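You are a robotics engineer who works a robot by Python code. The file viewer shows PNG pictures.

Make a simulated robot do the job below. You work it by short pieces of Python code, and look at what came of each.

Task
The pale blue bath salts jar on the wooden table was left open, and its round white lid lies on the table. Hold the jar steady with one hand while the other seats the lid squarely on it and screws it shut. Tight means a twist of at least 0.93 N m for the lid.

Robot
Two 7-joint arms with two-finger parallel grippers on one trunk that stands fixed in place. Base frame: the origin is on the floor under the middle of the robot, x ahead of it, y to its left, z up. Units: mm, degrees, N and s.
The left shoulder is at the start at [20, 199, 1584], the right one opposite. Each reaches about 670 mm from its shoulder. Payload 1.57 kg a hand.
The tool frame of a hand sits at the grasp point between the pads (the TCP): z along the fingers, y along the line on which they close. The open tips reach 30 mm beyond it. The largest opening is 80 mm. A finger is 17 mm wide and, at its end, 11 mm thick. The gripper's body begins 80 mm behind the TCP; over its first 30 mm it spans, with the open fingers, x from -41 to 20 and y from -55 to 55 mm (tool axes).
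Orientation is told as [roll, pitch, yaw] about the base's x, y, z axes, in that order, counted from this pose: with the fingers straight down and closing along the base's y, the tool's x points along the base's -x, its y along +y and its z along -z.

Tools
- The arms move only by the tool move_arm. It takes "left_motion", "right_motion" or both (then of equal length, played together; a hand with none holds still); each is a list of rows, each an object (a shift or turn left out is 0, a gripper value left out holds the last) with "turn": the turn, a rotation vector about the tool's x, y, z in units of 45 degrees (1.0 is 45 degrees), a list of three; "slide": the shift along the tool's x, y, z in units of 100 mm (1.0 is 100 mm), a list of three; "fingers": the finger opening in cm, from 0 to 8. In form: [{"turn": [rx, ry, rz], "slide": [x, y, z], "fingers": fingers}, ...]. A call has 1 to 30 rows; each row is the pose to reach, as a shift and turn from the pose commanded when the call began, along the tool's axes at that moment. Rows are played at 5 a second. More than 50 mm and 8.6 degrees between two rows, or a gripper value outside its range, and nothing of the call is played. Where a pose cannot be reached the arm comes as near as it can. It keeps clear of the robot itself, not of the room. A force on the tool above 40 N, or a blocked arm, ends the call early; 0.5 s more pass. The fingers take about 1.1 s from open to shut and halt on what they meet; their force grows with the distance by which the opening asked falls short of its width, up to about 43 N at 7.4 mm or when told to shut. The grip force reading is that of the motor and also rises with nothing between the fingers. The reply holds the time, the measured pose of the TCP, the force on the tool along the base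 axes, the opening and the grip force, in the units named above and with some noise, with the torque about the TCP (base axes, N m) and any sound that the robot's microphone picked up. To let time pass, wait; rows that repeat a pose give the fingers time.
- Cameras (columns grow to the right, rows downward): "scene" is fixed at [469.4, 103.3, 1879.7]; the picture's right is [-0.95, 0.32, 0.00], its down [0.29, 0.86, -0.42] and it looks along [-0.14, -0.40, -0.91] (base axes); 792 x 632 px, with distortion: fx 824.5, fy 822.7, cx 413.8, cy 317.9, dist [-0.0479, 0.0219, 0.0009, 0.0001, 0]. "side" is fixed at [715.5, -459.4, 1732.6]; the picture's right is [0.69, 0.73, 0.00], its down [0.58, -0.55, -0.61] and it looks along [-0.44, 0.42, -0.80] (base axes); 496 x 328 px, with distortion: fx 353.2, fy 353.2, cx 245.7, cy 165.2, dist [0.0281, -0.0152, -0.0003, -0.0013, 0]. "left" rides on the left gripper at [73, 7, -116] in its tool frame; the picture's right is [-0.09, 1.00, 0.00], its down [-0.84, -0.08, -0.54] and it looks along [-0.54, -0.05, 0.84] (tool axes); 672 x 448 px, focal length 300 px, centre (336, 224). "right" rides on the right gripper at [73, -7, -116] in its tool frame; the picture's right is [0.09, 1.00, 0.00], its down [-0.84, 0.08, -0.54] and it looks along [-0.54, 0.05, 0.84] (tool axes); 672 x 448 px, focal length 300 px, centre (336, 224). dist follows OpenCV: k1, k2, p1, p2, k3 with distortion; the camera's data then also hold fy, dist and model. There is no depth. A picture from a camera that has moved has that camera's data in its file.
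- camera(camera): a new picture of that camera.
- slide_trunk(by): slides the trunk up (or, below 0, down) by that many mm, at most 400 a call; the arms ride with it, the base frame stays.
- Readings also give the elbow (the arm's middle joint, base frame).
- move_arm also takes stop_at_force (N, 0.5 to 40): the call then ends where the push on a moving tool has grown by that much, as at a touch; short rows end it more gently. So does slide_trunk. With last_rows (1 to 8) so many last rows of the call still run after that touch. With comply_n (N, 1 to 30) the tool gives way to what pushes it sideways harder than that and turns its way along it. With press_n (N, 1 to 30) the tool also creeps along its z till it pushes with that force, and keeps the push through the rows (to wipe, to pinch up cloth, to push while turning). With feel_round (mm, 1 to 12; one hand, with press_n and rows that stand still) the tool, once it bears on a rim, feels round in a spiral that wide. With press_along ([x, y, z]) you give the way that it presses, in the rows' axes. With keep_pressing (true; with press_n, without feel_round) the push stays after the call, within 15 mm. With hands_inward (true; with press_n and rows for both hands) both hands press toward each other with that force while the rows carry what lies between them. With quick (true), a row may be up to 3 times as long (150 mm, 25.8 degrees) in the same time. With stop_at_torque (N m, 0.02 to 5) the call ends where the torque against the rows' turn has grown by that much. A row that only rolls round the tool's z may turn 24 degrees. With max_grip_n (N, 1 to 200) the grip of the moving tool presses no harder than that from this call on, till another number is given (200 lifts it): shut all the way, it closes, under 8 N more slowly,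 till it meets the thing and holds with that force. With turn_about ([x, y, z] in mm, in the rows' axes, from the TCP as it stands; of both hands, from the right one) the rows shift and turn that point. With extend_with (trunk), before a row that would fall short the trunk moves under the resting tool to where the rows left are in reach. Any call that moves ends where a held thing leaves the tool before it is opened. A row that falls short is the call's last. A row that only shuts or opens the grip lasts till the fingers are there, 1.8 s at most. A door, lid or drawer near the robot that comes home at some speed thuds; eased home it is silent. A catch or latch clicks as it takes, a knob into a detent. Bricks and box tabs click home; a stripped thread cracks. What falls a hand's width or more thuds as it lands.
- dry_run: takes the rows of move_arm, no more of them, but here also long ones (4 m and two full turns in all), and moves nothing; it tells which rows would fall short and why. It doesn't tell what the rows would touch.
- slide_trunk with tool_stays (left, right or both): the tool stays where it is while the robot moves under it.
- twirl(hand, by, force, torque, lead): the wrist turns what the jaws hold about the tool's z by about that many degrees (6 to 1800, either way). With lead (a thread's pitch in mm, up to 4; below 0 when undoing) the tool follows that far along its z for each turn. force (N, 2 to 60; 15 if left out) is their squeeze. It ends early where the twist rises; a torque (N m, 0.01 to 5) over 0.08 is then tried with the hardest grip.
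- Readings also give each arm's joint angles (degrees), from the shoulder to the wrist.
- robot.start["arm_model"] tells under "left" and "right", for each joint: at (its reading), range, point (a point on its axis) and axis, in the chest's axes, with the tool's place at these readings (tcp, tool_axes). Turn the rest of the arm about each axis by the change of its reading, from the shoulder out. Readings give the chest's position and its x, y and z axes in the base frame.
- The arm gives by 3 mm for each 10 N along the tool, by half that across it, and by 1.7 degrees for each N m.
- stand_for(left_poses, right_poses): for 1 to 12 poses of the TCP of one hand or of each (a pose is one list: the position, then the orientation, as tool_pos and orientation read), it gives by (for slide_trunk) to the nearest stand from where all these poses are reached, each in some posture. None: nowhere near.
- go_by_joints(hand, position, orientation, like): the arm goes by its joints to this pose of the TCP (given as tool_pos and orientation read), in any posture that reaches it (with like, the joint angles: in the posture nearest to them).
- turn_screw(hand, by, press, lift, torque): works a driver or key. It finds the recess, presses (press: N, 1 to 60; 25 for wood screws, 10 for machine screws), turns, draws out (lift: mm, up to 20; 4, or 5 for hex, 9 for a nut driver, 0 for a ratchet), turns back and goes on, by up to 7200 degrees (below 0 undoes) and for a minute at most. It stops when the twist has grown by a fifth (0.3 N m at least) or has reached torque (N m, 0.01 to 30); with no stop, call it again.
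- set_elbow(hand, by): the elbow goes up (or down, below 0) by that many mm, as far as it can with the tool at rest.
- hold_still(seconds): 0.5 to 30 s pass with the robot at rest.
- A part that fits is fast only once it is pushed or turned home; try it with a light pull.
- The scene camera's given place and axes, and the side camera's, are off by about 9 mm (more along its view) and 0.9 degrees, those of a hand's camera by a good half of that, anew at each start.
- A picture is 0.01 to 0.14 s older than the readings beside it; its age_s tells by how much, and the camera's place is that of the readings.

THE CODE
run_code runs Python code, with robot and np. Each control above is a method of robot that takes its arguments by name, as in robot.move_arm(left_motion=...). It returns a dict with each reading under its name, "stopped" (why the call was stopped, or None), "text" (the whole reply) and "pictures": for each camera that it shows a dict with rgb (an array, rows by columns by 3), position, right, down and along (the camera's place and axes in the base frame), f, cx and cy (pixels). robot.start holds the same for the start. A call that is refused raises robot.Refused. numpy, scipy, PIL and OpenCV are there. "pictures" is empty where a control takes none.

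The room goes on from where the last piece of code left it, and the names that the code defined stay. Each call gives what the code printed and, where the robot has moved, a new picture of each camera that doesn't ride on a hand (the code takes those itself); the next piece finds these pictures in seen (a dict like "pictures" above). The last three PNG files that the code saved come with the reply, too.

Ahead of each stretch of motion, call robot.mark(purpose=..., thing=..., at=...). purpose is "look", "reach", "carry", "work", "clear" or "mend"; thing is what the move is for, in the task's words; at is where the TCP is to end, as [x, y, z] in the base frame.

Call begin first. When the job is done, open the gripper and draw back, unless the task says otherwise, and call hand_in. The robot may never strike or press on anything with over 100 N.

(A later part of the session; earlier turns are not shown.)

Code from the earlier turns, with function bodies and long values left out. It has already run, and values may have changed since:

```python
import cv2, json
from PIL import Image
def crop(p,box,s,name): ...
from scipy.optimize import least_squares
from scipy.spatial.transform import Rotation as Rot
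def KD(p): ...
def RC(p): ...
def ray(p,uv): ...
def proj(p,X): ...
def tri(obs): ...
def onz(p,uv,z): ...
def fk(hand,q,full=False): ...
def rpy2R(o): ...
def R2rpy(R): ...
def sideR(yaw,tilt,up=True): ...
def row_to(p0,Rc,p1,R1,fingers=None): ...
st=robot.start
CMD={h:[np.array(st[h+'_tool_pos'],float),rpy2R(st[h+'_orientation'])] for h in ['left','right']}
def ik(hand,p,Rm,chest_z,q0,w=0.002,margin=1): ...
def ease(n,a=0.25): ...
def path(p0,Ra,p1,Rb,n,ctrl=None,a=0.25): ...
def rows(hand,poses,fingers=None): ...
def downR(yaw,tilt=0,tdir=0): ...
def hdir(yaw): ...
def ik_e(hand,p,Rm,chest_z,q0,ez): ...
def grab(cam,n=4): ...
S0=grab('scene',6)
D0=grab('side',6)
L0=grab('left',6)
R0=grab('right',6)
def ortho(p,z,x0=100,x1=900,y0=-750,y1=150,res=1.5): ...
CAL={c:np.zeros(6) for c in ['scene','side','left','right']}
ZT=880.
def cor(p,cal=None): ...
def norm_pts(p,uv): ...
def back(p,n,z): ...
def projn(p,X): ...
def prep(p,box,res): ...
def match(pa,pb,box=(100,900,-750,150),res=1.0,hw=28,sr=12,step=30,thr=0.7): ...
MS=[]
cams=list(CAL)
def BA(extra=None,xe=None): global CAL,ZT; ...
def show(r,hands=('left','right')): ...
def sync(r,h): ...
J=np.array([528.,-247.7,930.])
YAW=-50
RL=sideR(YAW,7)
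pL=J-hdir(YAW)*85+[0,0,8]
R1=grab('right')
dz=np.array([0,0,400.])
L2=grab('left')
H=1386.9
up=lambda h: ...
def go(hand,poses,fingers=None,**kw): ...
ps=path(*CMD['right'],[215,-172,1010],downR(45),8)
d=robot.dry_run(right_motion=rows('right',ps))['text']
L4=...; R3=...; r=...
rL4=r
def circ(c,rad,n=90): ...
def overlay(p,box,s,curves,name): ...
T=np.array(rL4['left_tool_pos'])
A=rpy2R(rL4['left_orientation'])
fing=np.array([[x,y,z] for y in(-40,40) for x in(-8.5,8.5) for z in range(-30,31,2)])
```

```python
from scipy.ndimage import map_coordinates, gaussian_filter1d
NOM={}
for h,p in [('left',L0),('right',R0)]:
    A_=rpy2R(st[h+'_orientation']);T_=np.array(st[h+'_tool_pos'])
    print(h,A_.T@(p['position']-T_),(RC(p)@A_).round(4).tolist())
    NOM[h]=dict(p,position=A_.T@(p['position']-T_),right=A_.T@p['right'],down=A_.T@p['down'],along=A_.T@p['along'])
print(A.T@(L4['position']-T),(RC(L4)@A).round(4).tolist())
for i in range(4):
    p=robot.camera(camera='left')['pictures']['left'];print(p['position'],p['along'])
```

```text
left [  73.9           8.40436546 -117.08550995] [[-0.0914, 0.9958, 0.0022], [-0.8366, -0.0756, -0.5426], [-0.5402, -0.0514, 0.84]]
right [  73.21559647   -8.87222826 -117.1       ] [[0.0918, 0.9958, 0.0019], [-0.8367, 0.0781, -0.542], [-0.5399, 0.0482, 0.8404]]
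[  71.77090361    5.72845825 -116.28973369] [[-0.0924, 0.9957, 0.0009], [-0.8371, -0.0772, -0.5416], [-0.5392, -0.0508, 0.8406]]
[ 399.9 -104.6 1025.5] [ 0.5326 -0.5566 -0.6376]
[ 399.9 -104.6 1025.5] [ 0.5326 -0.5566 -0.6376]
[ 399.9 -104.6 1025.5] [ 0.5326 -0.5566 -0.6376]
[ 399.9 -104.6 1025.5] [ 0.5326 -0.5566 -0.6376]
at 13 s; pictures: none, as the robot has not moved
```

```python
for h,sg in [('left',1),('right',-1)]:
    M=np.array([[-0.0922*sg,0.9957,0.0],[-0.8368,-0.0772*sg,-0.542],[-0.5397,-0.050*sg,0.8404]]);U,_,V=np.linalg.svd(M);M=U@V
    NOM[h].update(position=np.array([73.3,7.3*sg,-116.2]),right=M[0],down=M[1],along=M[2])
def tcp_of(p):
    n=NOM[p['cam']];A=RC(p).T@RC(n);return p['position']-A@n['position'],A
def px(box,s,pts): return np.array(pts,float)/s+np.array(box)-.5
FING={'left':px((220,40),5,[(190,722),(225,855),(985,657),(977,795)]),'right':px((200,150),4,[(245,103),(252,210),(866,149),(842,255)])}
def chan(p,kind):
    f=p['fl']
    return {'L':f.mean(2),'B':f[...,2],'BR':f[...,2]-f[...,0],'G':f[...,1],'R':f[...,0]}[kind]
def snap(p,uv,nrm,kind,sign,w=4,mn=3):
    im=chan(p,kind);ts=np.arange(-w,w+.01,.1);out=[]
    for a,n in zip(uv,nrm):
        tg=np.array([-n[1],n[0]])
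        pr=np.mean([map_coordinates(im,[a[1]+ts*n[1]+k*tg[1],a[0]+ts*n[0]+k*tg[0]],order=1) for k in(-.7,0,.7)],0)
        g=gaussian_filter1d(pr,6,order=1,mode='nearest')*10
        g=abs(g) if sign==0 else g*sign
        i=g.argmax()
        if 3<i<len(ts)-4 and g[i]>mn: out.append(a+ts[i]*n)
    return np.array(out).reshape(-1,2)
def circ_edges(p,c,rad,kind,sign,w=4,keep=None,n=90,mn=3):
    uv=proj(cor(p),circ(c,rad,n));tg=np.roll(uv,-1,0)-np.roll(uv,1,0);nr=np.c_[tg[:,1],-tg[:,0]];nr/=np.linalg.norm(nr,axis=1)[:,None]
    nr*=np.sign(((uv-uv.mean(0))*nr).sum(1))[:,None]
    k=np.ones(n,bool) if keep is None else keep(uv,nr)
    k&=(uv[:,0]>5)&(uv[:,1]>5)&(uv[:,0]<p['rgb'].shape[1]-5)&(uv[:,1]<p['rgb'].shape[0]-5)
    return snap(p,uv[k],nr[k],kind,sign,w,mn)
def line_edges(p,a,b,kind,sign,w=4,n=20):
    a=np.array(a,float);b=np.array(b,float);t=(b-a)/np.linalg.norm(b-a);nr=np.array([t[1],-t[0]])
    return snap(p,np.linspace(a,b,n),[nr]*n,kind,sign,w)
def circ_res(q,n,c,rad):
    X=back(q,n,c[2]);d=X-c;d/=np.linalg.norm(d,axis=1)[:,None];Y=c+d*rad
    t=projn(q,Y+0.01*np.c_[-d[:,1],d[:,0],0*d[:,0]])-projn(q,Y);t/=np.linalg.norm(t,axis=1)[:,None]
    e=n[:,:2]-projn(q,Y);return (e[:,0]*t[:,1]-e[:,1]*t[:,0])*q['f']
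def cyl_res(q,n,c,rad):
    d=(n@RC(q))[:,:2];d/=np.linalg.norm(d,axis=1)[:,None];v=np.array(c[:2])-q['position'][:2]
    return abs(d[:,0]*v[1]-d[:,1]*v[0])-rad
jc=np.array([527.7,-251.1,975.]);lc=np.array([362.3,-362.4,888])
E={'rim':[(L4,circ_edges(L4,jc,30.6,'B',-1,3,keep=lambda uv,nr:nr[:,1]<-.1)),(S0,circ_edges(S0,jc,30.8,'B',-1,2.5,keep=lambda uv,nr:nr@[.4,.9]<-.1)),(R0,circ_edges(R0,jc,30.8,'B',-1,2.5,keep=lambda uv,nr:nr[:,1]>.2))],
   'lid':[(S0,circ_edges(S0,lc,33.8,'B',-1,3)),(D0,circ_edges(D0,lc,33.8,'B',-1,3)),(R0,circ_edges(R0,lc,33.8,'B',-1,3,keep=lambda uv,nr:(uv[:,0]>266)|(uv[:,1]<171))),(R1,circ_edges(R1,lc,33.8,'B',-1,6,keep=lambda uv,nr:uv[:,0]>245-(uv[:,1]-250)*.45+4)),(L4,circ_edges(L4,lc,33.8,'B',-1,6))],
   'body':[(L4,np.r_[line_edges(L4,*px((220,40),5,[(325,460),(395,830)]),'B',1),line_edges(L4,*px((220,40),5,[(875,380),(868,830)]),'B',-1)])]}
EN={k:[(p,norm_pts(p,uv)) for p,uv in v] for k,v in E.items()}
def extra(cal,z,x):
    r=[]
    F=np.array([[x[1],-x[2],x[0]],[-x[1],-x[2],x[0]],[x[1],x[2],x[0]],[-x[1],x[2],x[0]]])
    r.append((x[:3]-[30,8.5,40])/[.7,.4,.3])
    for h in FING: r.append(((projn(cor(NOM[h],cal),F)-norm_pts(NOM[h],FING[h])[:,:2])*300/.4).ravel())
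    for p,n in EN['rim']: r.append(circ_res(cor(p,cal),n,x[3:6],x[6])/1.5)
    for p,n in EN['body']: r.append(cyl_res(cor(p,cal),n,x[3:6],x[7])/1.0)
    for p,n in EN['lid']: r.append(circ_res(cor(p,cal),n,x[8:11],x[11])/1.5)
    return np.concatenate(r)
for m in MS: m['W']=m['W']*0.4
XE=BA(extra,np.r_[30,8.5,40,jc,30.7,35,lc,33.8])
for k in ['rim','lid']:
    for p,n in EN[k]:
        e=circ_res(cor(p),n,*((XE[3:6],XE[6]) if k=='rim' else (XE[8:11],XE[11])));print(k,p['cam'],len(e),e.mean().round(2),e.std().round(2))
T,A=tcp_of(L4);print(T,A.T@(np.r_[XE[3:5],930]-T))
overlay(L4,(220,40,672,260),3,[(circ(XE[3:6],XE[6]),(255,0,0)),(circ([*XE[3:5],ZT],XE[7]),(0,255,0)),(circ(XE[8:11],XE[11]),(255,0,0)),(circ([*XE[8:10],ZT],XE[11]),(0,255,0)),(T+fing@A.T,(255,255,0))],'a.png')
```

```text
scene [ 1.84 -7.47  0.04  0.29 -0.09  0.  ] [1.55 1.58 0.62 0.08 0.08 0.04]
side [ 0.9  -2.13 -5.91  0.35 -0.13 -0.11] [2.03 2.26 0.82 0.14 0.12 0.04]
left [-1.44 -0.07  5.46  0.26 -0.11  0.05] [0.13 0.14 0.3  0.02 0.02 0.01]
right [-0.65 -0.21 -0.79 -0.1   0.12 -0.88] [0.14 0.14 0.26 0.02 0.02 0.02]
ZT 877.4 0.2 rms 0.33
jar [ 527.2 -250.3  975.6] [0.5 0.6 0.8]
lid [ 361.9 -361.7  888.7] [0.8 1.1 2.6]
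extra [  28.09    7.96   40.53  528.02 -250.29  976.22   31.32   35.53  361.68 -361.19  890.05   34.  ] [0.24 0.08 0.12 0.33 0.37 0.28 0.28 0.18 0.23 0.26 0.29 0.13]
rim left 48 0.14 0.28
rim scene 42 0.17 0.16
rim right 42 -0.72 0.09
lid scene 90 0.1 0.1
lid side 90 0.05 0.1
lid right 58 0.05 0.27
lid right 34 -0.3 0.14
lid left 59 -0.03 0.17
[ 473.94157107 -181.43781103  938.65291283] [ 2.03485033  2.75448761 87.9109913 ]
at 13 s; pictures: a.png
```

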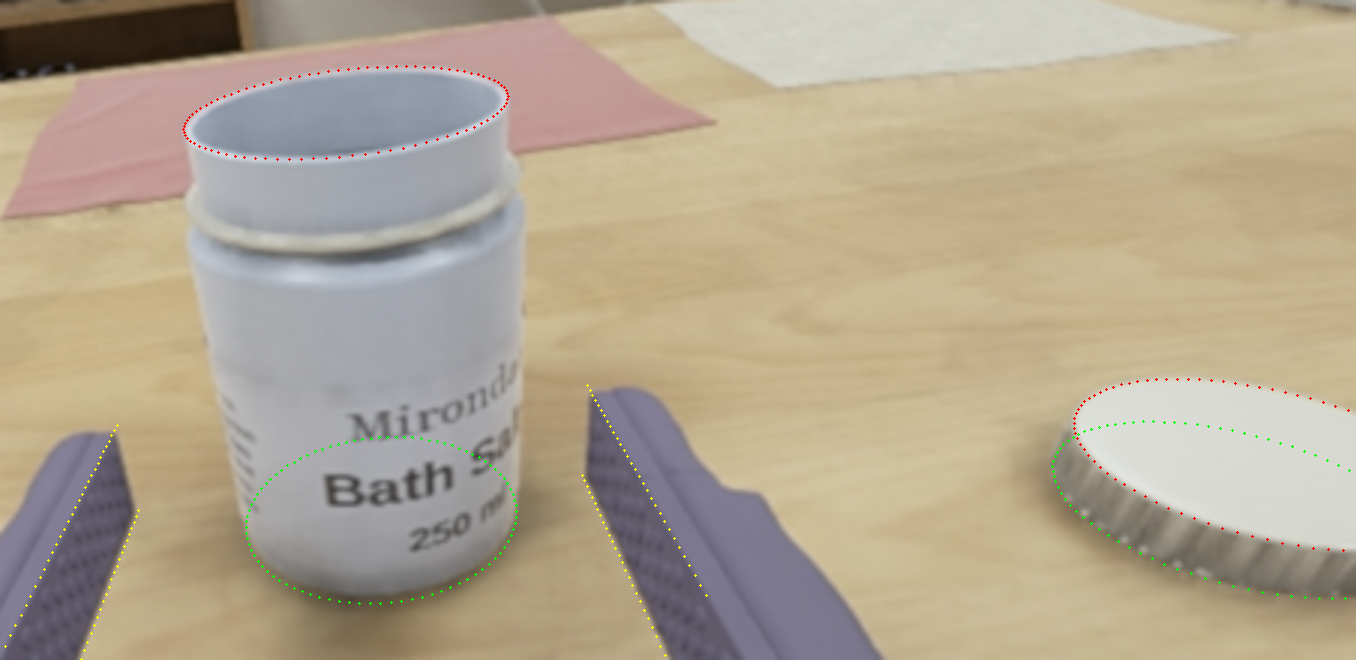

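```python
J0=np.array([528.0,-250.3,929.]);LID=np.array([361.7,-361.2,890.])
pg=J0-hdir(YAW)*16
ps=path(*CMD['left'],pg,RL,9,ctrl=[J0-hdir(YAW)*60],a=0.4)
d=robot.dry_run(left_motion=rows('left',ps))['text'];print(d)
if d.startswith('every'):
    robot.mark(purpose='reach',thing='pale blue bath salts jar',at=pg.round(1).tolist())
    r=go('left',ps);show(r,['left'])
    L5=grab('left');T,A=tcp_of(L5);print(T,pg,A.T@(J0-T),np.degrees(Rot.from_matrix(RL.T@A).as_rotvec()))
    overlay(L5,(100,0,572,400),3,[(circ(XE[3:6],XE[6]),(255,0,0)),(circ([*XE[3:5],ZT],XE[7]),(0,255,0)),(circ(J0,XE[7]),(0,255,0))],'a.png')
```

```text
every row is in reach
stopped: None t 15.5 chest [-0.7, 0.4, 987.5]
left tool_pos=[517.2, -237.6, 929.0] orientation=[-0.5, 83.0, 129.3] ft_force=[-0.6, -0.1, -0.5] ft_torque=[-0.03, 0.01, -0.02] width=79.9 gripper_force=0.1 joint angles=[88.6, -23.1, -102.0, 29.9, 15.1, -2.4, -95.5] elbow=[230.8, 82.5, 973.6]
left joints allow a turn about the tool's z of [140.0, -340.0]
[ 518.13237464 -235.94234846  929.76740848] [ 517.71539825 -238.04328891  929.        ] [ 1.35794503  1.6239988  17.30952676] [-0.14593914 -0.01345615  0.07602207]
at 16 s; pictures: scene, side, a.png
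```

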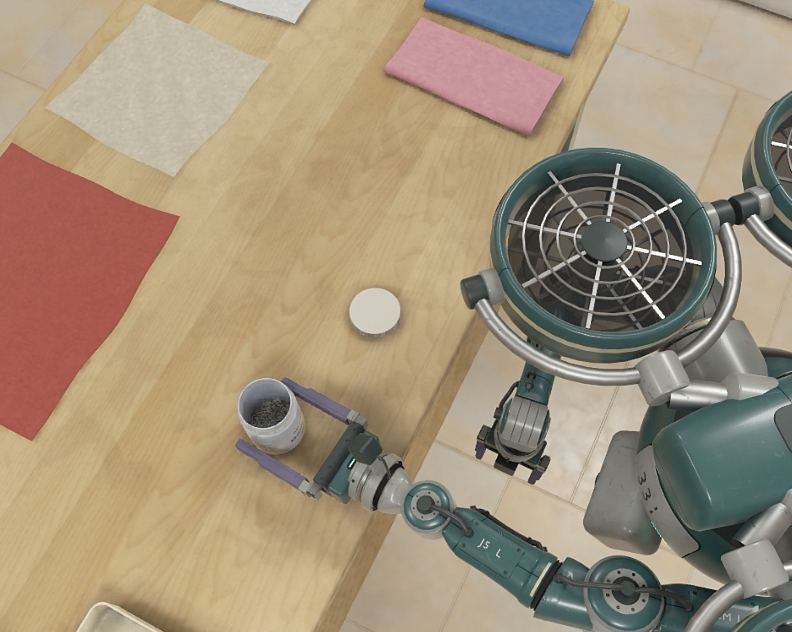

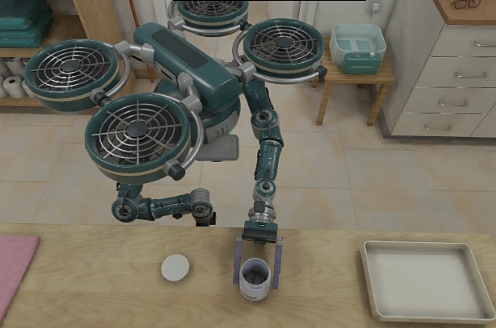

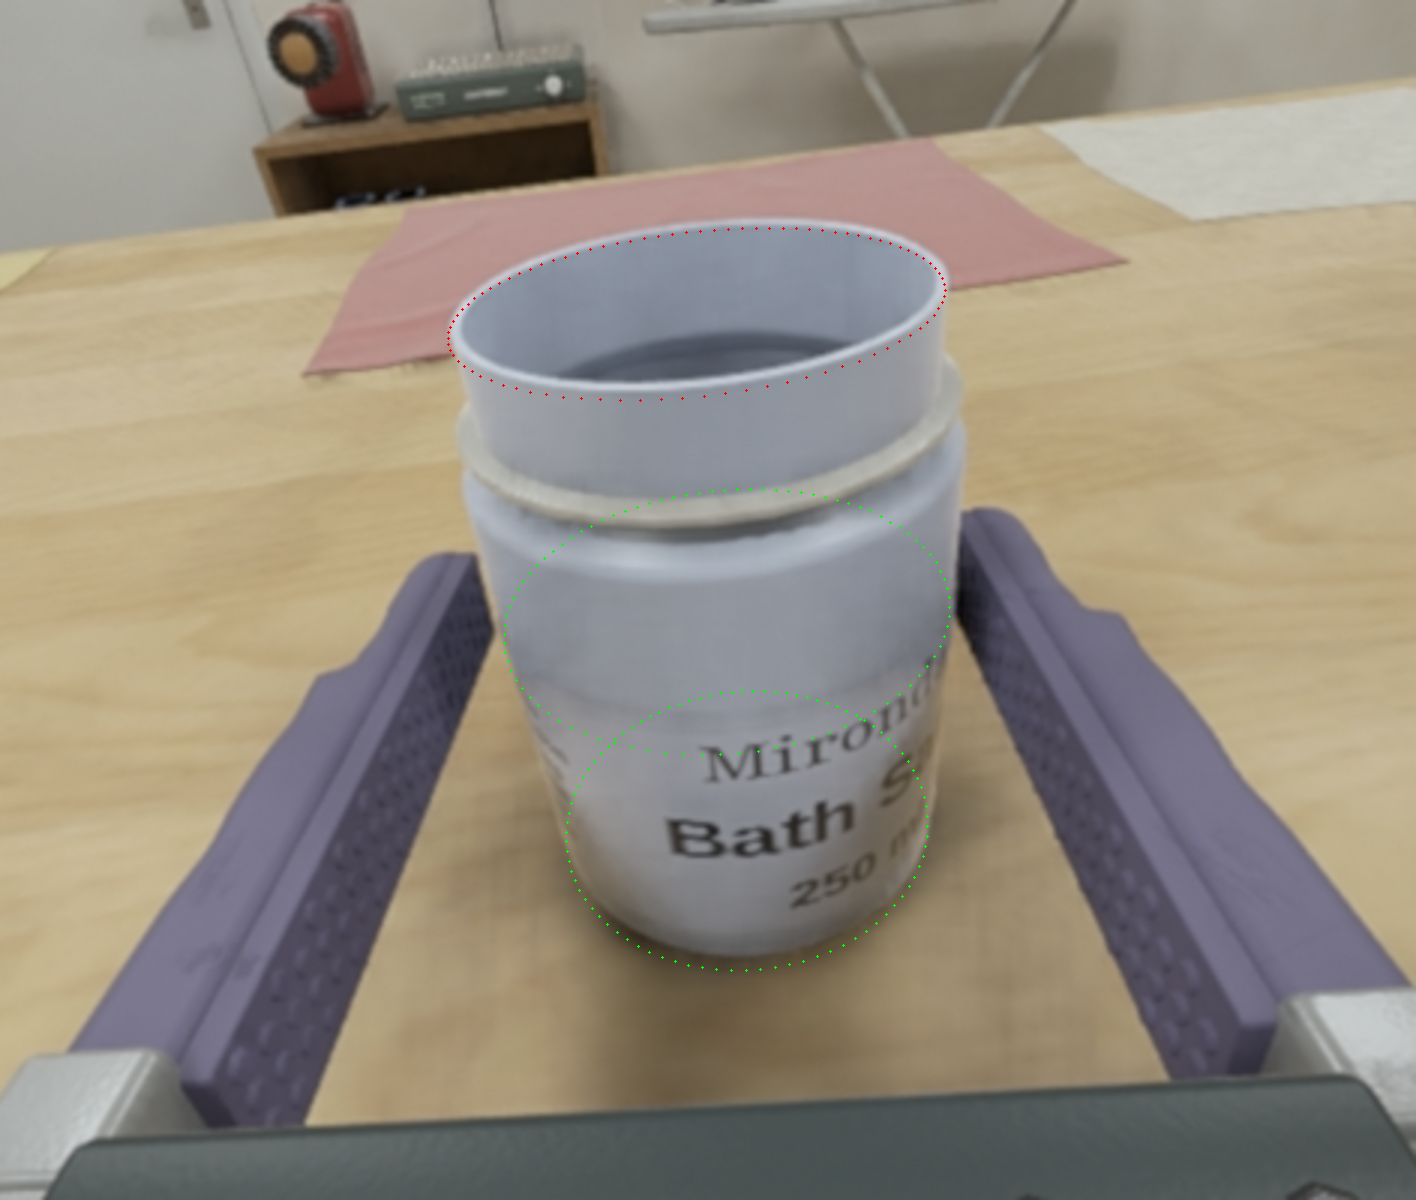

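```python
r=go('left',[tuple(CMD['left'])],fingers=0);show(r,['left'])
L6=grab('left')
def fit_jar_in_hand(p,c0,name=None,rr=None):
    # tool-frame fit of rim circle + outline, free tilt
    q=dict(NOM['left'],rgb=p['rgb'],fl=p['fl']);return q
T,A=tcp_of(L6);print(T,A.T@(J0-T))
overlay(L6,(100,0,572,400),3,[(circ(XE[3:6],XE[6]),(255,0,0)),(circ([*XE[3:5],ZT],XE[7]),(0,255,0)),(circ(J0,XE[7]),(0,255,0))],'a.png')
```

```text
stopped: None t 16.7 chest [-0.7, 0.3, 987.5]
left tool_pos=[517.7, -237.8, 929.1] orientation=[-0.1, 83.0, 129.8] ft_force=[0.7, 0.1, 0.4] ft_torque=[0.01, -0.06, 0.0] width=69.2 gripper_force=42.8 joint angles=[88.7, -23.4, -102.3, 29.3, 15.3, -2.2, -95.4] elbow=[230.5, 80.2, 974.2]
left joints allow a turn about the tool's z of [140.0, -340.0]
[ 518.490131   -236.17787697  929.8594423 ] [ 1.21577162  1.76985656 16.91153794]
at 17 s; pictures: scene, side, a.png
```

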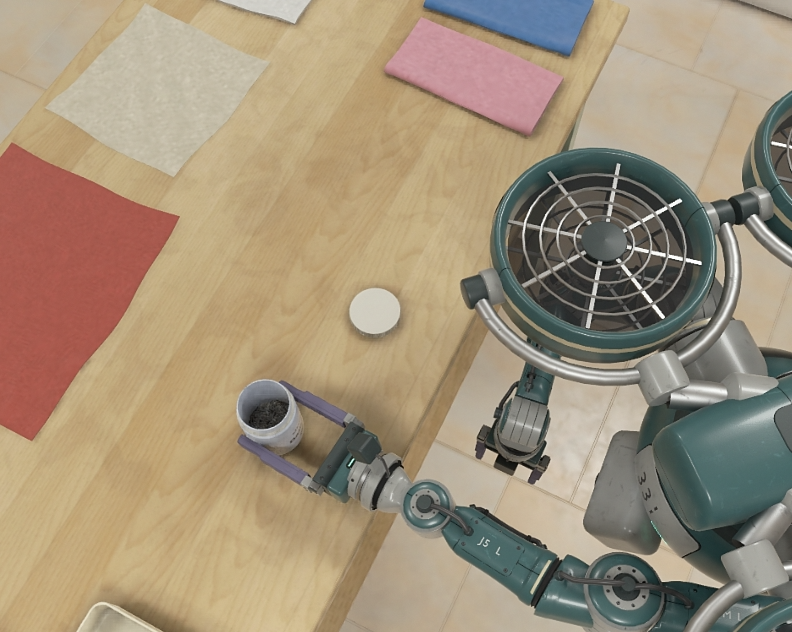

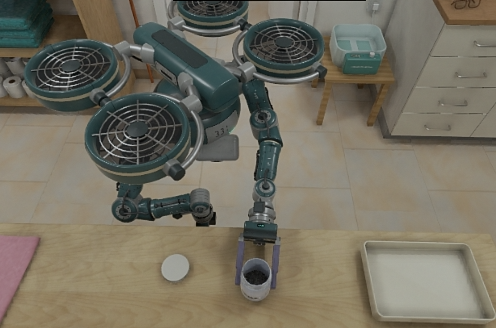

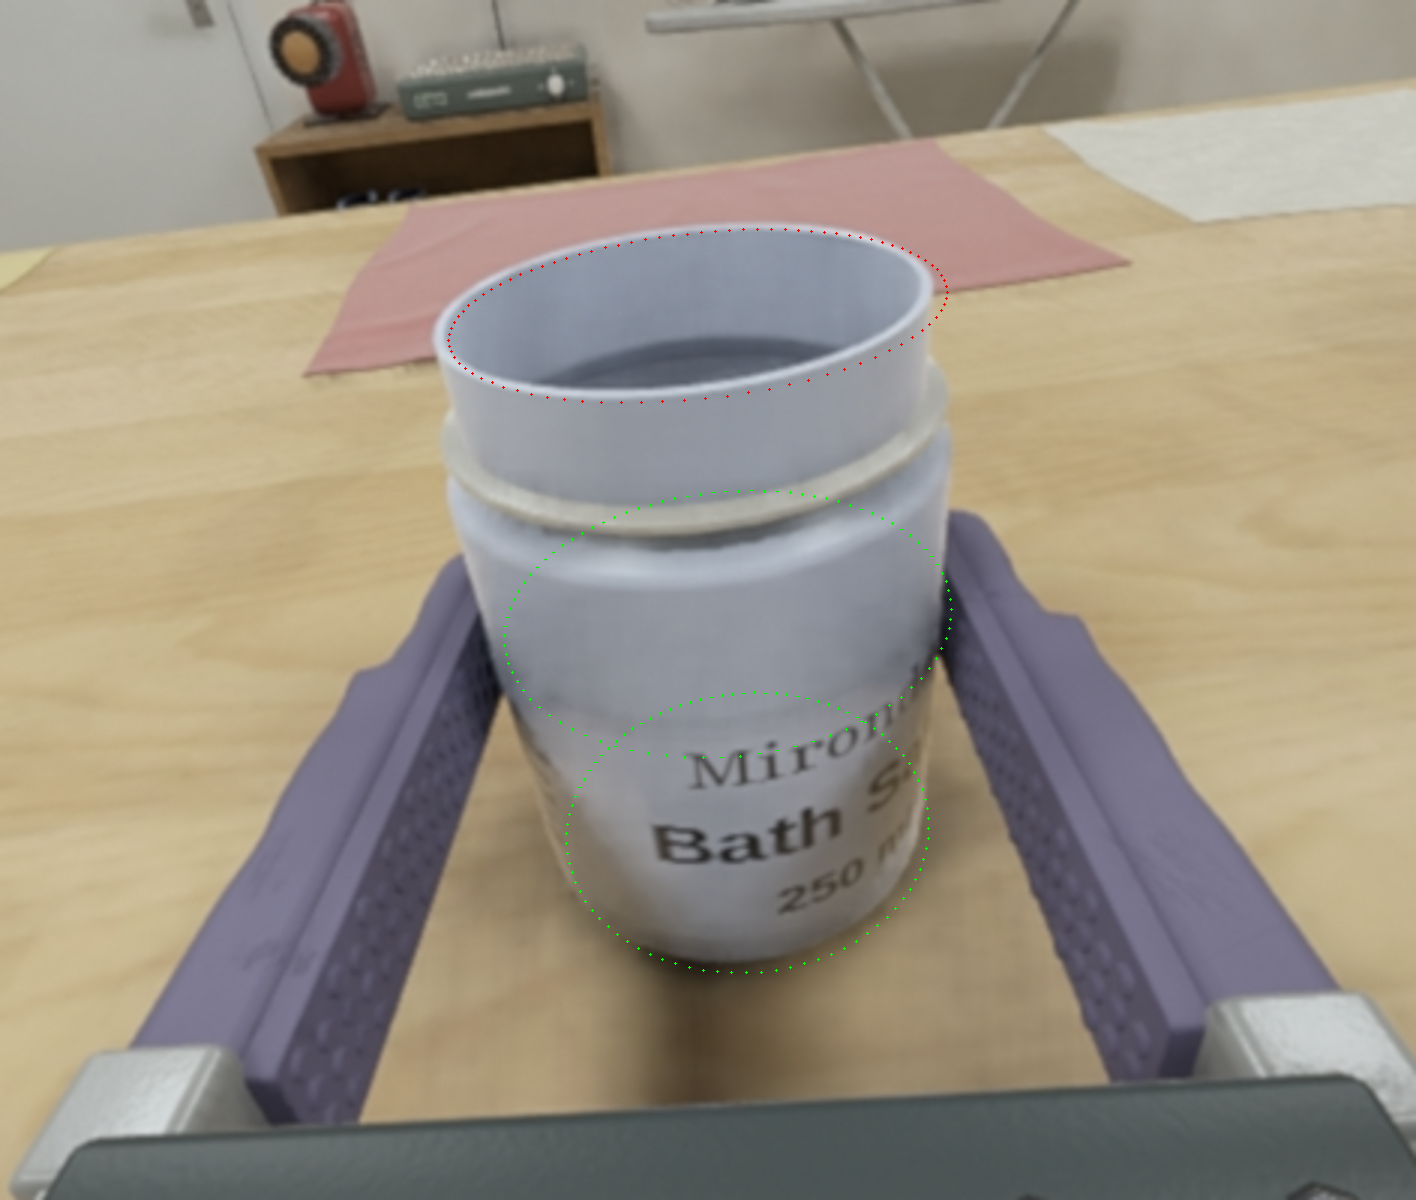

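```python
W=np.array([440,-212,929.]);Rw=sideR(-60,7);pw=W-hdir(-60)*17
robot.mark(purpose='carry',thing='pale blue bath salts jar',at=pw.round(1).tolist())
p0=CMD['left'][0]
ps=path(*CMD['left'],pw+[0,0,18],Rw,11,ctrl=[p0+[-4,4,20],p0*.6+pw*.4+[0,0,20]],a=0.35)
d=robot.dry_run(left_motion=rows('left',ps))['text'];print(d)
if d.startswith('every'):
    r=go('left',ps);show(r,['left'])
    L7=grab('left');print(np.abs(L7['fl']-L6['fl'])[180:300,290:390].mean())
    if not r['stopped'] and r['left_width']>67:
        r=robot.slide_trunk(by=185,tool_stays='left');show(r)
        L8=grab('left');T,A=tcp_of(L8);print(T,pw,np.degrees(Rot.from_matrix(Rw.T@A).as_rotvec()))
        Image.fromarray(np.hstack([L6['rgb'],L8['rgb']])).save('a.png')
```

```text
every row is in reach
stopped: None t 19.2 chest [-1.0, 0.6, 987.5]
left tool_pos=[431.4, -195.9, 947.6] orientation=[0.7, 83.0, 121.0] ft_force=[-0.2, -0.3, -4.7] ft_torque=[0.04, 0.02, -0.02] width=69.2 gripper_force=42.6 joint angles=[91.5, 5.4, -95.2, 84.7, 8.9, -19.2, -94.8] elbow=[258.1, 196.3, 993.2]
left joints allow a turn about the tool's z of [20.0, -190.0]
12.033639
stopped: None t 22.6 chest [1.0, 1.2, 1170.4]
left tool_pos=[431.5, -196.3, 947.3] orientation=[0.7, 83.0, 121.0] ft_force=[0.2, 0.1, -3.3] ft_torque=[0.05, 0.02, -0.01] width=69.2 gripper_force=42.6 joint angles=[48.2, -2.9, -73.7, 60.1, -37.5, 0.3, -97.1] elbow=[199.2, 163.6, 1018.7]
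right tool_pos=[213.6, -172.8, 794.7] orientation=[-0.1, 0.0, 44.8] ft_force=[0.2, -0.6, 0.8] ft_torque=[0.03, -0.02, 0.02] width=80.1 gripper_force=0.0 joint angles=[7.8, 39.0, -39.7, 125.9, 35.3, -102.4, 7.3] elbow=[65.7, -335.5, 977.3]
[ 432.27761332 -194.82549672  945.21823916] [ 431.5        -197.27756814  929.        ] [-0.00683777  0.0271372  -0.13788699]
at 23 s; pictures: scene, side, a.png
```

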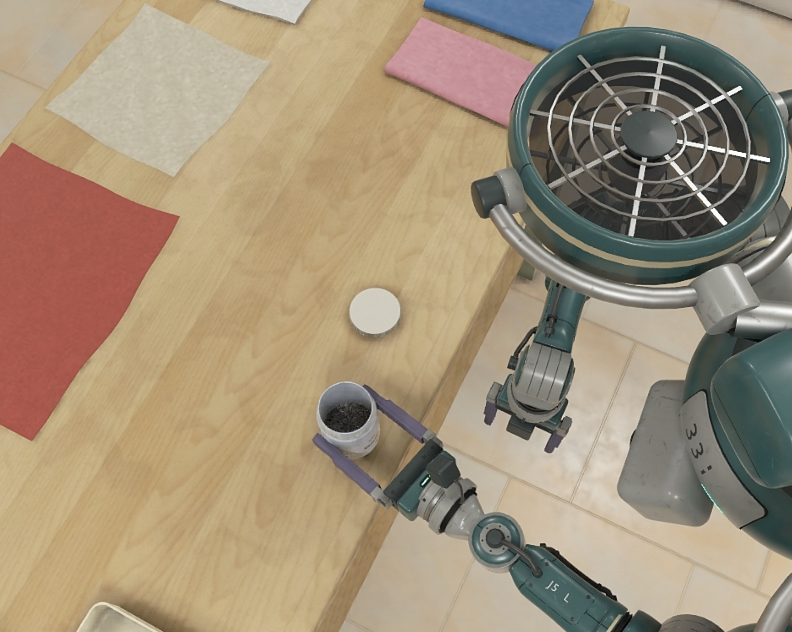

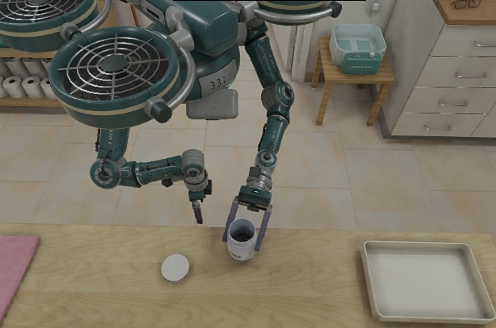

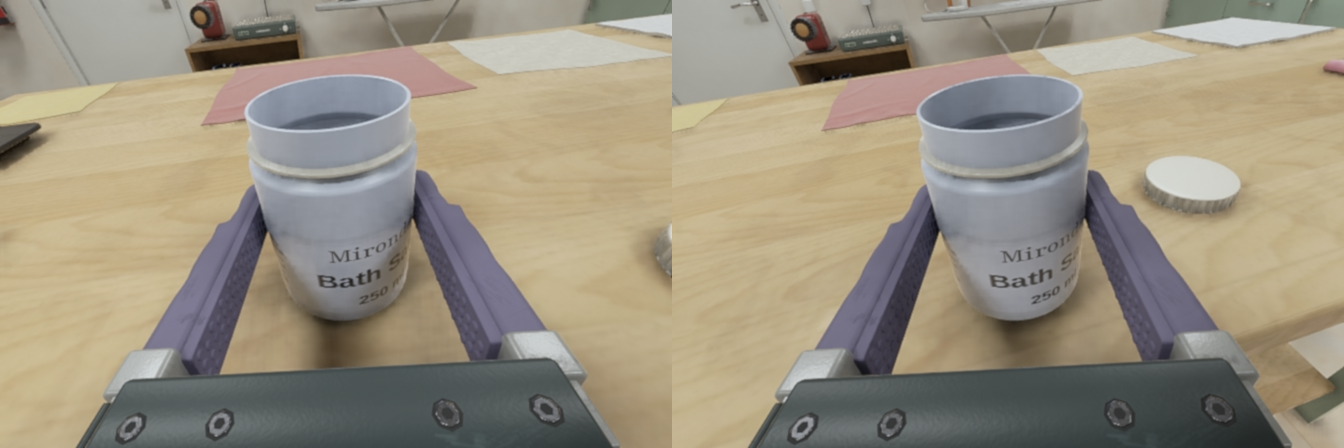

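```python
CMD['right'][0]=CMD['right'][0]+[0,0,184]
ps=path(*CMD['left'],pw,Rw,6,a=0.5);ps+=[ps[-1]]*2
r=go('left',ps,stop_at_force=8);show(r,['left'])
L9=grab('left')
for yawp in [140,150,160]:
  for c1,c2 in [([240,-170,930],[250,-200,985]),([255,-170,930],[270,-200,975])]:
    ps=path(*CMD['right'],LID+[0,0,55],downR(yawp),20,ctrl=[c1,c2])
    cl=min(max((550-(p[0]-p[1]))/1.414-52,p[2]-30-ZT) for p,_ in ps)
    print(yawp,round(cl),robot.dry_run(right_motion=rows('right',ps))['text'])
```

```text
stopped: None t 24.4 chest [1.0, 1.2, 1170.4]
left tool_pos=[431.9, -197.2, 928.7] orientation=[0.8, 83.0, 121.0] ft_force=[-0.1, 0.6, -3.6] ft_torque=[0.03, 0.04, -0.01] width=69.2 gripper_force=42.0 joint angles=[43.4, -5.8, -67.0, 55.0, -41.1, 5.3, -101.8] elbow=[190.0, 150.2, 1005.7]
left joints allow a turn about the tool's z of [90.0, -360.0]
140 23 every row is in reach
140 14 every row is in reach
150 23 every row is in reach
150 14 every row is in reach
160 23 every row is in reach
160 14 every row is in reach
at 24 s; pictures: scene, side
```

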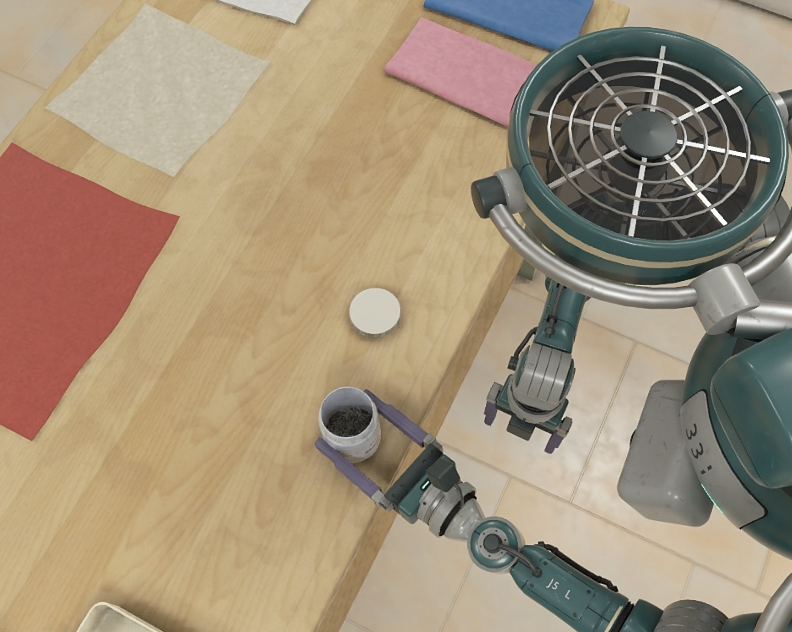

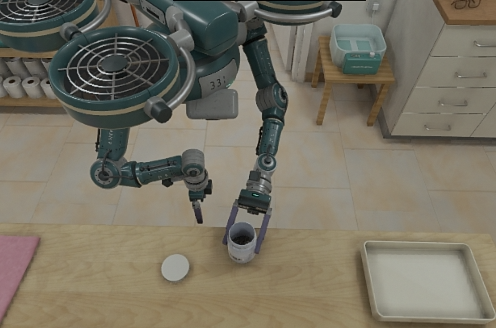

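```python
ps=[(pw-[0,0,0.4*i],Rw) for i in range(1,8)]
r=go('left',ps,stop_at_force=3.5);show(r,['left'])
L9=grab('left');print(tcp_of(L9)[0])
```

```text
stopped: stopped in row 5 (left hand): the force on the tool changed by as much as was asked; the commanded pose now lies on the row's line, as far along as the tool got t 25.9 chest [1.2, 1.1, 1170.5]
left tool_pos=[432.0, -195.6, 928.9] orientation=[-0.3, 83.0, 119.9] ft_force=[-0.6, -0.1, 1.5] ft_torque=[0.15, 0.0, 0.0] width=69.2 gripper_force=42.7 joint angles=[43.4, -6.1, -66.7, 54.5, -41.3, 5.6, -102.1] elbow=[188.5, 151.4, 1008.1]
left joints allow a turn about the tool's z of [90.0, -360.0]
stopped in row 5 (left hand) the force on the tool changed by as much as was asked; the commanded pose now lies on the row's line, as far along as the tool got
[ 432.35106451 -196.54134065  928.4198093 ]
at 26 s; pictures: scene, side
```

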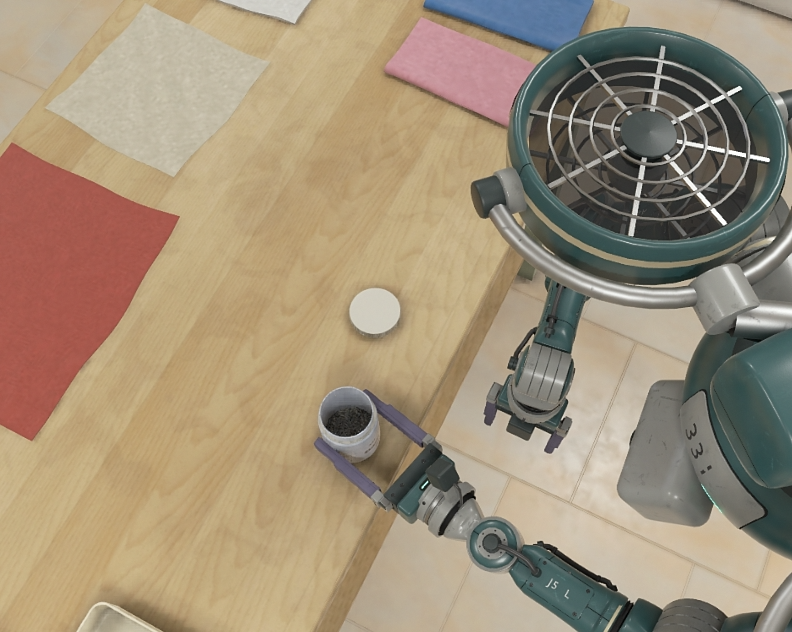

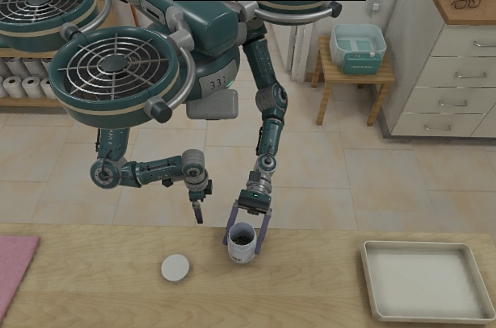

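```python
CMD['left']=[pw-[0,0,1.3],Rw]
robot.mark(purpose='reach',thing='round white lid',at=[361.7,-361.2,910.])
ps=path(*CMD['right'],LID+[0,0,50],downR(150),20,ctrl=[[238,-170,935],[248,-200,990]])
r=go('right',ps);show(r)
R10=grab('right');L10=grab('left');print(tcp_of(R10)[0],tcp_of(L10)[0])
T,A=tcp_of(R10)
overlay(R10,(0,0,672,448),2,[(circ(LID,34),(255,0,0)),(circ([*LID[:2],ZT],34),(0,255,0))],'a.png')
overlay(L10,(200,0,672,300),3,[(circ(LID,34),(255,0,0)),(circ([*LID[:2],ZT],34),(0,255,0)),(T+fing@A.T,(255,255,0))],'b.png')
```

```text
stopped: None t 30.2 chest [1.2, 1.1, 1170.6]
left tool_pos=[432.1, -195.5, 928.9] orientation=[-0.3, 83.0, 120.0] ft_force=[0.4, 0.8, 1.1] ft_torque=[0.14, -0.02, 0.04] width=69.2 gripper_force=42.5 joint angles=[43.3, -6.1, -66.7, 54.5, -41.4, 5.6, -102.1] elbow=[188.5, 151.4, 1008.1]
right tool_pos=[358.8, -361.4, 941.2] orientation=[0.2, 0.0, 149.9] ft_force=[-0.1, -0.4, 0.4] ft_torque=[-0.01, 0.0, 0.01] width=80.1 gripper_force=0.1 joint angles=[61.0, 61.8, -52.7, 84.4, 75.3, -99.7, -133.0] elbow=[139.8, -399.1, 1119.6]
right joints allow a turn about the tool's z of [310.0, -40.0]
[ 358.59868076 -361.76518413  940.71377358] [ 432.51600178 -196.40274855  928.42510368]
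at 30 s; pictures: scene, side, a.png, b.png
```

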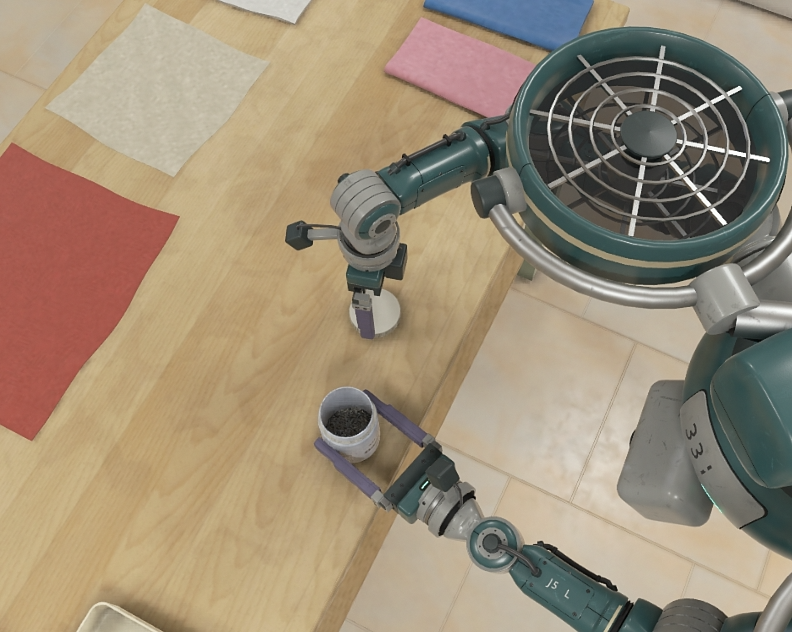

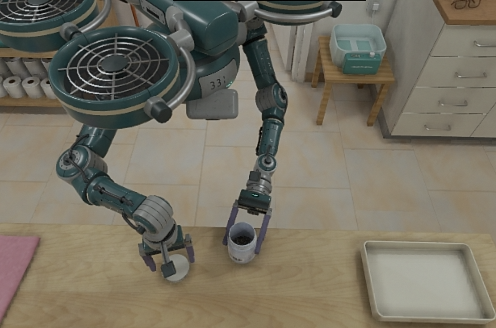

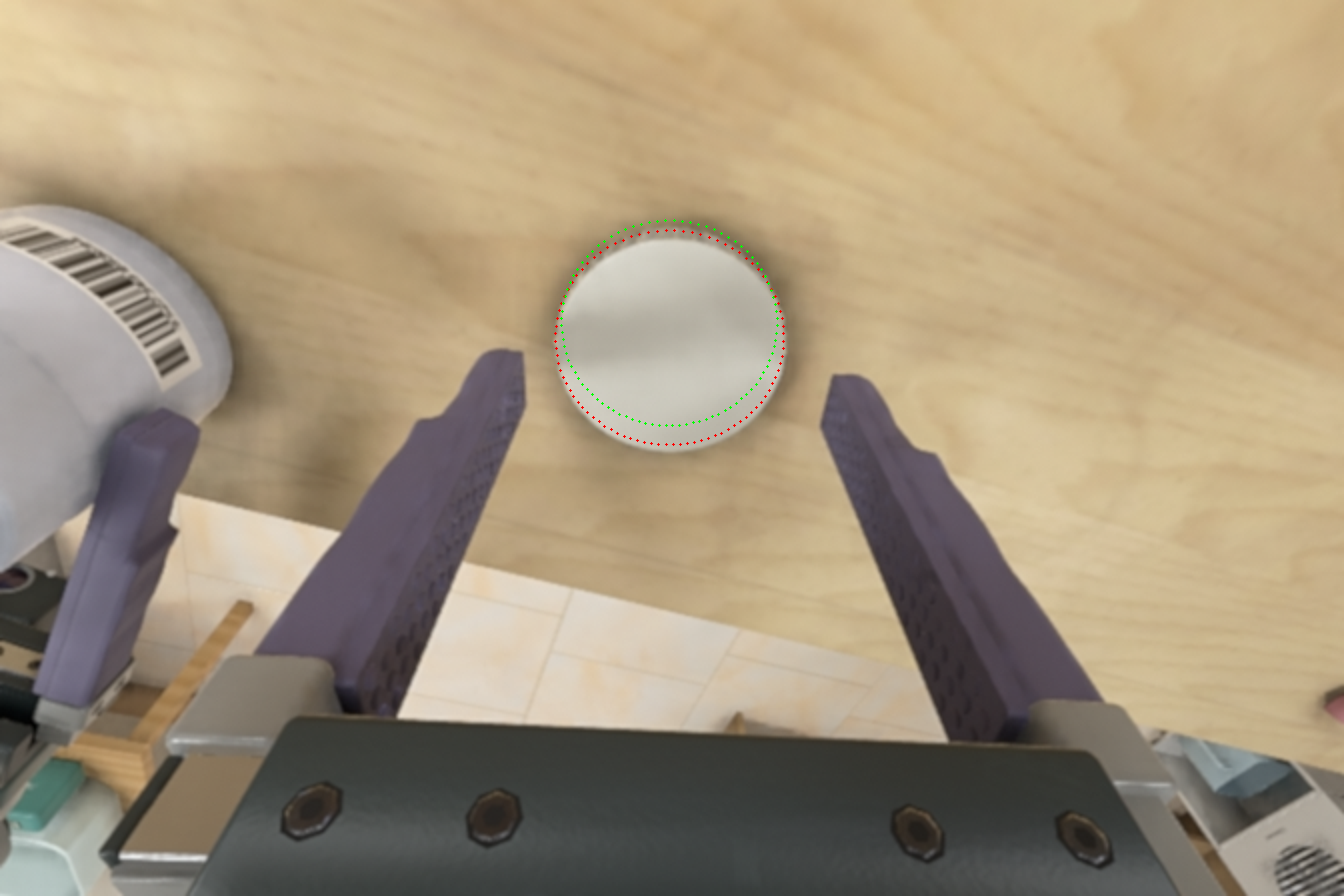

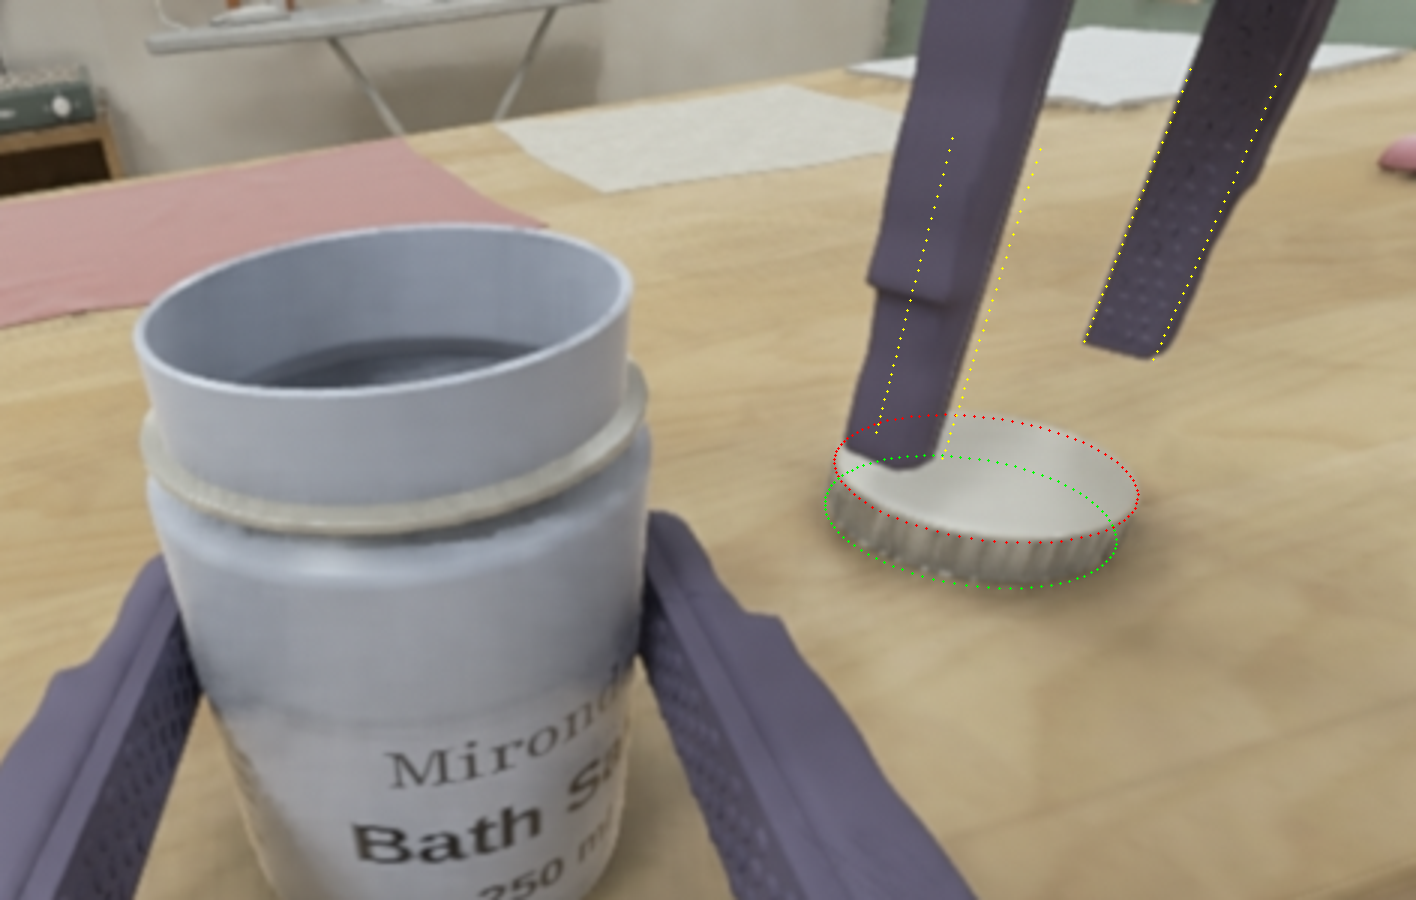

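```python
for a,b in [(S0,R10),(R0,R10),(R1,R10),(S0,L10),(L10,R10),(S0,L5),(L4,L5),(L4,L10)]:
    m=match(a,b,sr=7,step=25);print(a['cam'],b['cam'],0 if m is None else len(m['W']))
    if m: m['W']*=0.4;MS.append(m)
E['lid']+=[(R10,circ_edges(R10,LID-2.5*tcp_of(R10)[1][:,0],34,'B',-1,4)),(L10,circ_edges(L10,LID,34,'B',-1,3,keep=lambda uv,nr:(uv[:,0]>520)|(uv[:,1]>152)))]
E['rim']+=[(L5,circ_edges(L5,XE[3:6]+[0,0,1.2],31,'B',-1,3,keep=lambda uv,nr:nr[:,1]<-.1))]
EN={k:[(p,norm_pts(p,uv)) for p,uv in v] for k,v in E.items()}
PICS=dict(L0=L0,R0=R0,R1=R1,R3=R3,L2=L2,L4=L4,L5=L5,L10=L10,R10=R10)
for k,p in PICS.items(): p['id']=k
for h in NOM: NOM[h].pop('id',None)
def cor(p,cal=None):
    cal=cal or CAL;c=cal[p['cam']]; M=RC(p); q=dict(p);pos=p['position']
    d=cal.get(p.get('id'))
    if d is not None: pos=pos+d[:3];M=M@Rot.from_rotvec(np.radians(d[3:])).as_matrix().T
    q['position']=pos+M.T@c[:3]
    q['right'],q['down'],q['along']=Rot.from_rotvec(np.radians(c[3:])).as_matrix()@M
    return q
def tcp_cor(p,cal=None):
    cal=dict(cal or CAL);cal[p['cam']]=np.zeros(6);return tcp_of(cor(p,cal))
nF=norm_pts(L10,px((200,0),3,[(1083,343),(1153,358)]))
def BA2():
    global CAL,ZT,XE
    ids=list(PICS);k=25+6*len(ids)
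    def un(x):
        cal={c:x[6*i:6*i+6] for i,c in enumerate(cams)};cal.update({c:x[25+6*i:31+6*i] for i,c in enumerate(ids)});return cal
    def f(x):
        cal=un(x);z=x[24];r=[]
        for c in cams: r.append(cal[c]/(np.array([4.5,4.5,7,.52,.52,.52])*(1 if c in('scene','side') else .55)))
        for c in ids: r.append(cal[c]/[.9,.9,.9,.07,.07,.07])
        for m in MS:
            d=(back(cor(m['a'],cal),m['na'],z)-back(cor(m['b'],cal),m['nb'],z))[:,:2]
            e=np.einsum('nij,nj->ni',m['W'],d).ravel()*2
            r.append(np.sign(e)*np.sqrt(4*np.log1p(e*e/4))*min(1,np.sqrt(30/len(d))))
        y=x[k:];r.append(extra(cal,z,y))
        T,A=tcp_cor(R10,cal);F=np.array([[y[1],y[2],y[0]],[-y[1],y[2],y[0]]])
        r.append(((projn(cor(L10,cal),T+F@A.T)-nF[:,:2])*300/.5).ravel())
        return np.concatenate(r)
    x0=np.r_[np.concatenate([CAL[c] for c in cams]),ZT,np.concatenate([CAL.get(c,np.zeros(6)) for c in ids]),XE]
    s=least_squares(f,x0,x_scale='jac',max_nfev=15);sd=np.sqrt(np.diag(np.linalg.pinv(s.jac.T@s.jac)))
    CAL=un(s.x);ZT=s.x[24];XE=s.x[k:];S=un(sd)
    for c in CAL: print(c,CAL[c].round(2),S[c].round(2))
    print('ZT',ZT,'rms',np.sqrt(np.mean(s.fun**2)));print(XE.round(2),sd[k:].round(2))
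BA2()
T,A=tcp_cor(R10);print('TCP',T,'lid in tool',A.T@(XE[8:11]-T),'table',T[2]-ZT,R2rpy(A))
F=np.array([[x,y,z] for y in(-XE[2],XE[2]) for x in(-XE[1],XE[1]) for z in np.arange(XE[0],-30,-2)])
overlay(L10,(450,40,650,220),6,[(circ(XE[8:11],XE[11]),(255,0,0)),(circ([*XE[8:10],ZT],XE[11]),(0,255,0)),(T+F@A.T,(255,255,0))],'b.png')
```

```text
scene right 20
right right 19
right right 10
scene left 60
left right 0
scene left 99
left left 98
left left 49
scene [  7.78 -10.35   2.59   0.42   0.18   0.14] [1.19 1.21 1.22 0.06 0.06 0.06]
side [-2.53 -2.51 -3.18  0.27 -0.25  0.1 ] [1.46 1.48 1.22 0.09 0.09 0.05]
left [-1.2  -0.32  3.53  0.23 -0.01  0.12] [0.18 0.25 0.53 0.04 0.05 0.05]
right [-0.33 -1.29 -0.11  0.04  0.19 -0.61] [0.19 0.28 0.44 0.05 0.06 0.06]
L0 [0.1  0.28 0.28 0.06 0.05 0.03] [0.57 0.68 0.66 0.05 0.05 0.05]
R0 [-0.02  0.79  0.35  0.08  0.02 -0.02] [0.42 0.45 0.49 0.04 0.05 0.04]
R1 [ 1.   -0.32 -0.05 -0.01 -0.03 -0.09] [0.42 0.44 0.43 0.04 0.05 0.04]
R3 [-0.05 -0.44  0.23 -0.   -0.02  0.01] [0.49 0.5  0.62 0.06 0.05 0.05]
L2 [-0.15 -0.1  -0.76  0.01  0.04  0.12] [0.62 0.57 0.63 0.05 0.05 0.04]
L4 [-0.45 -0.81  0.28  0.    0.04 -0.01] [0.41 0.4  0.42 0.04 0.04 0.04]
L5 [-0.46  0.01 -1.03  0.02 -0.02 -0.05] [0.43 0.42 0.43 0.04 0.04 0.04]
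L10 [ 0.09  0.31  0.28  0.05 -0.02 -0.02] [0.4  0.45 0.43 0.04 0.04 0.04]
R10 [ 0.46  0.6   0.17  0.02 -0.01  0.01] [0.44 0.5  0.45 0.06 0.06 0.04]
ZT 879.7707897482499 rms 0.23735153515709728
[  29.21    8.1    40.94  526.09 -249.47  978.12   31.03   35.37  361.06 -360.43  892.22   33.79] [0.43 0.08 0.12 0.5  0.5  0.48 0.19 0.18 0.39 0.46 0.52 0.09]
TCP [ 359.07847305 -361.1405167   940.88455553] lid in tool [ 1.27548003 -1.84712135 48.66023586] table 61.11376578519116 [  0.28227872   0.09942784 149.88717244]
at 30 s; pictures: b.png
```

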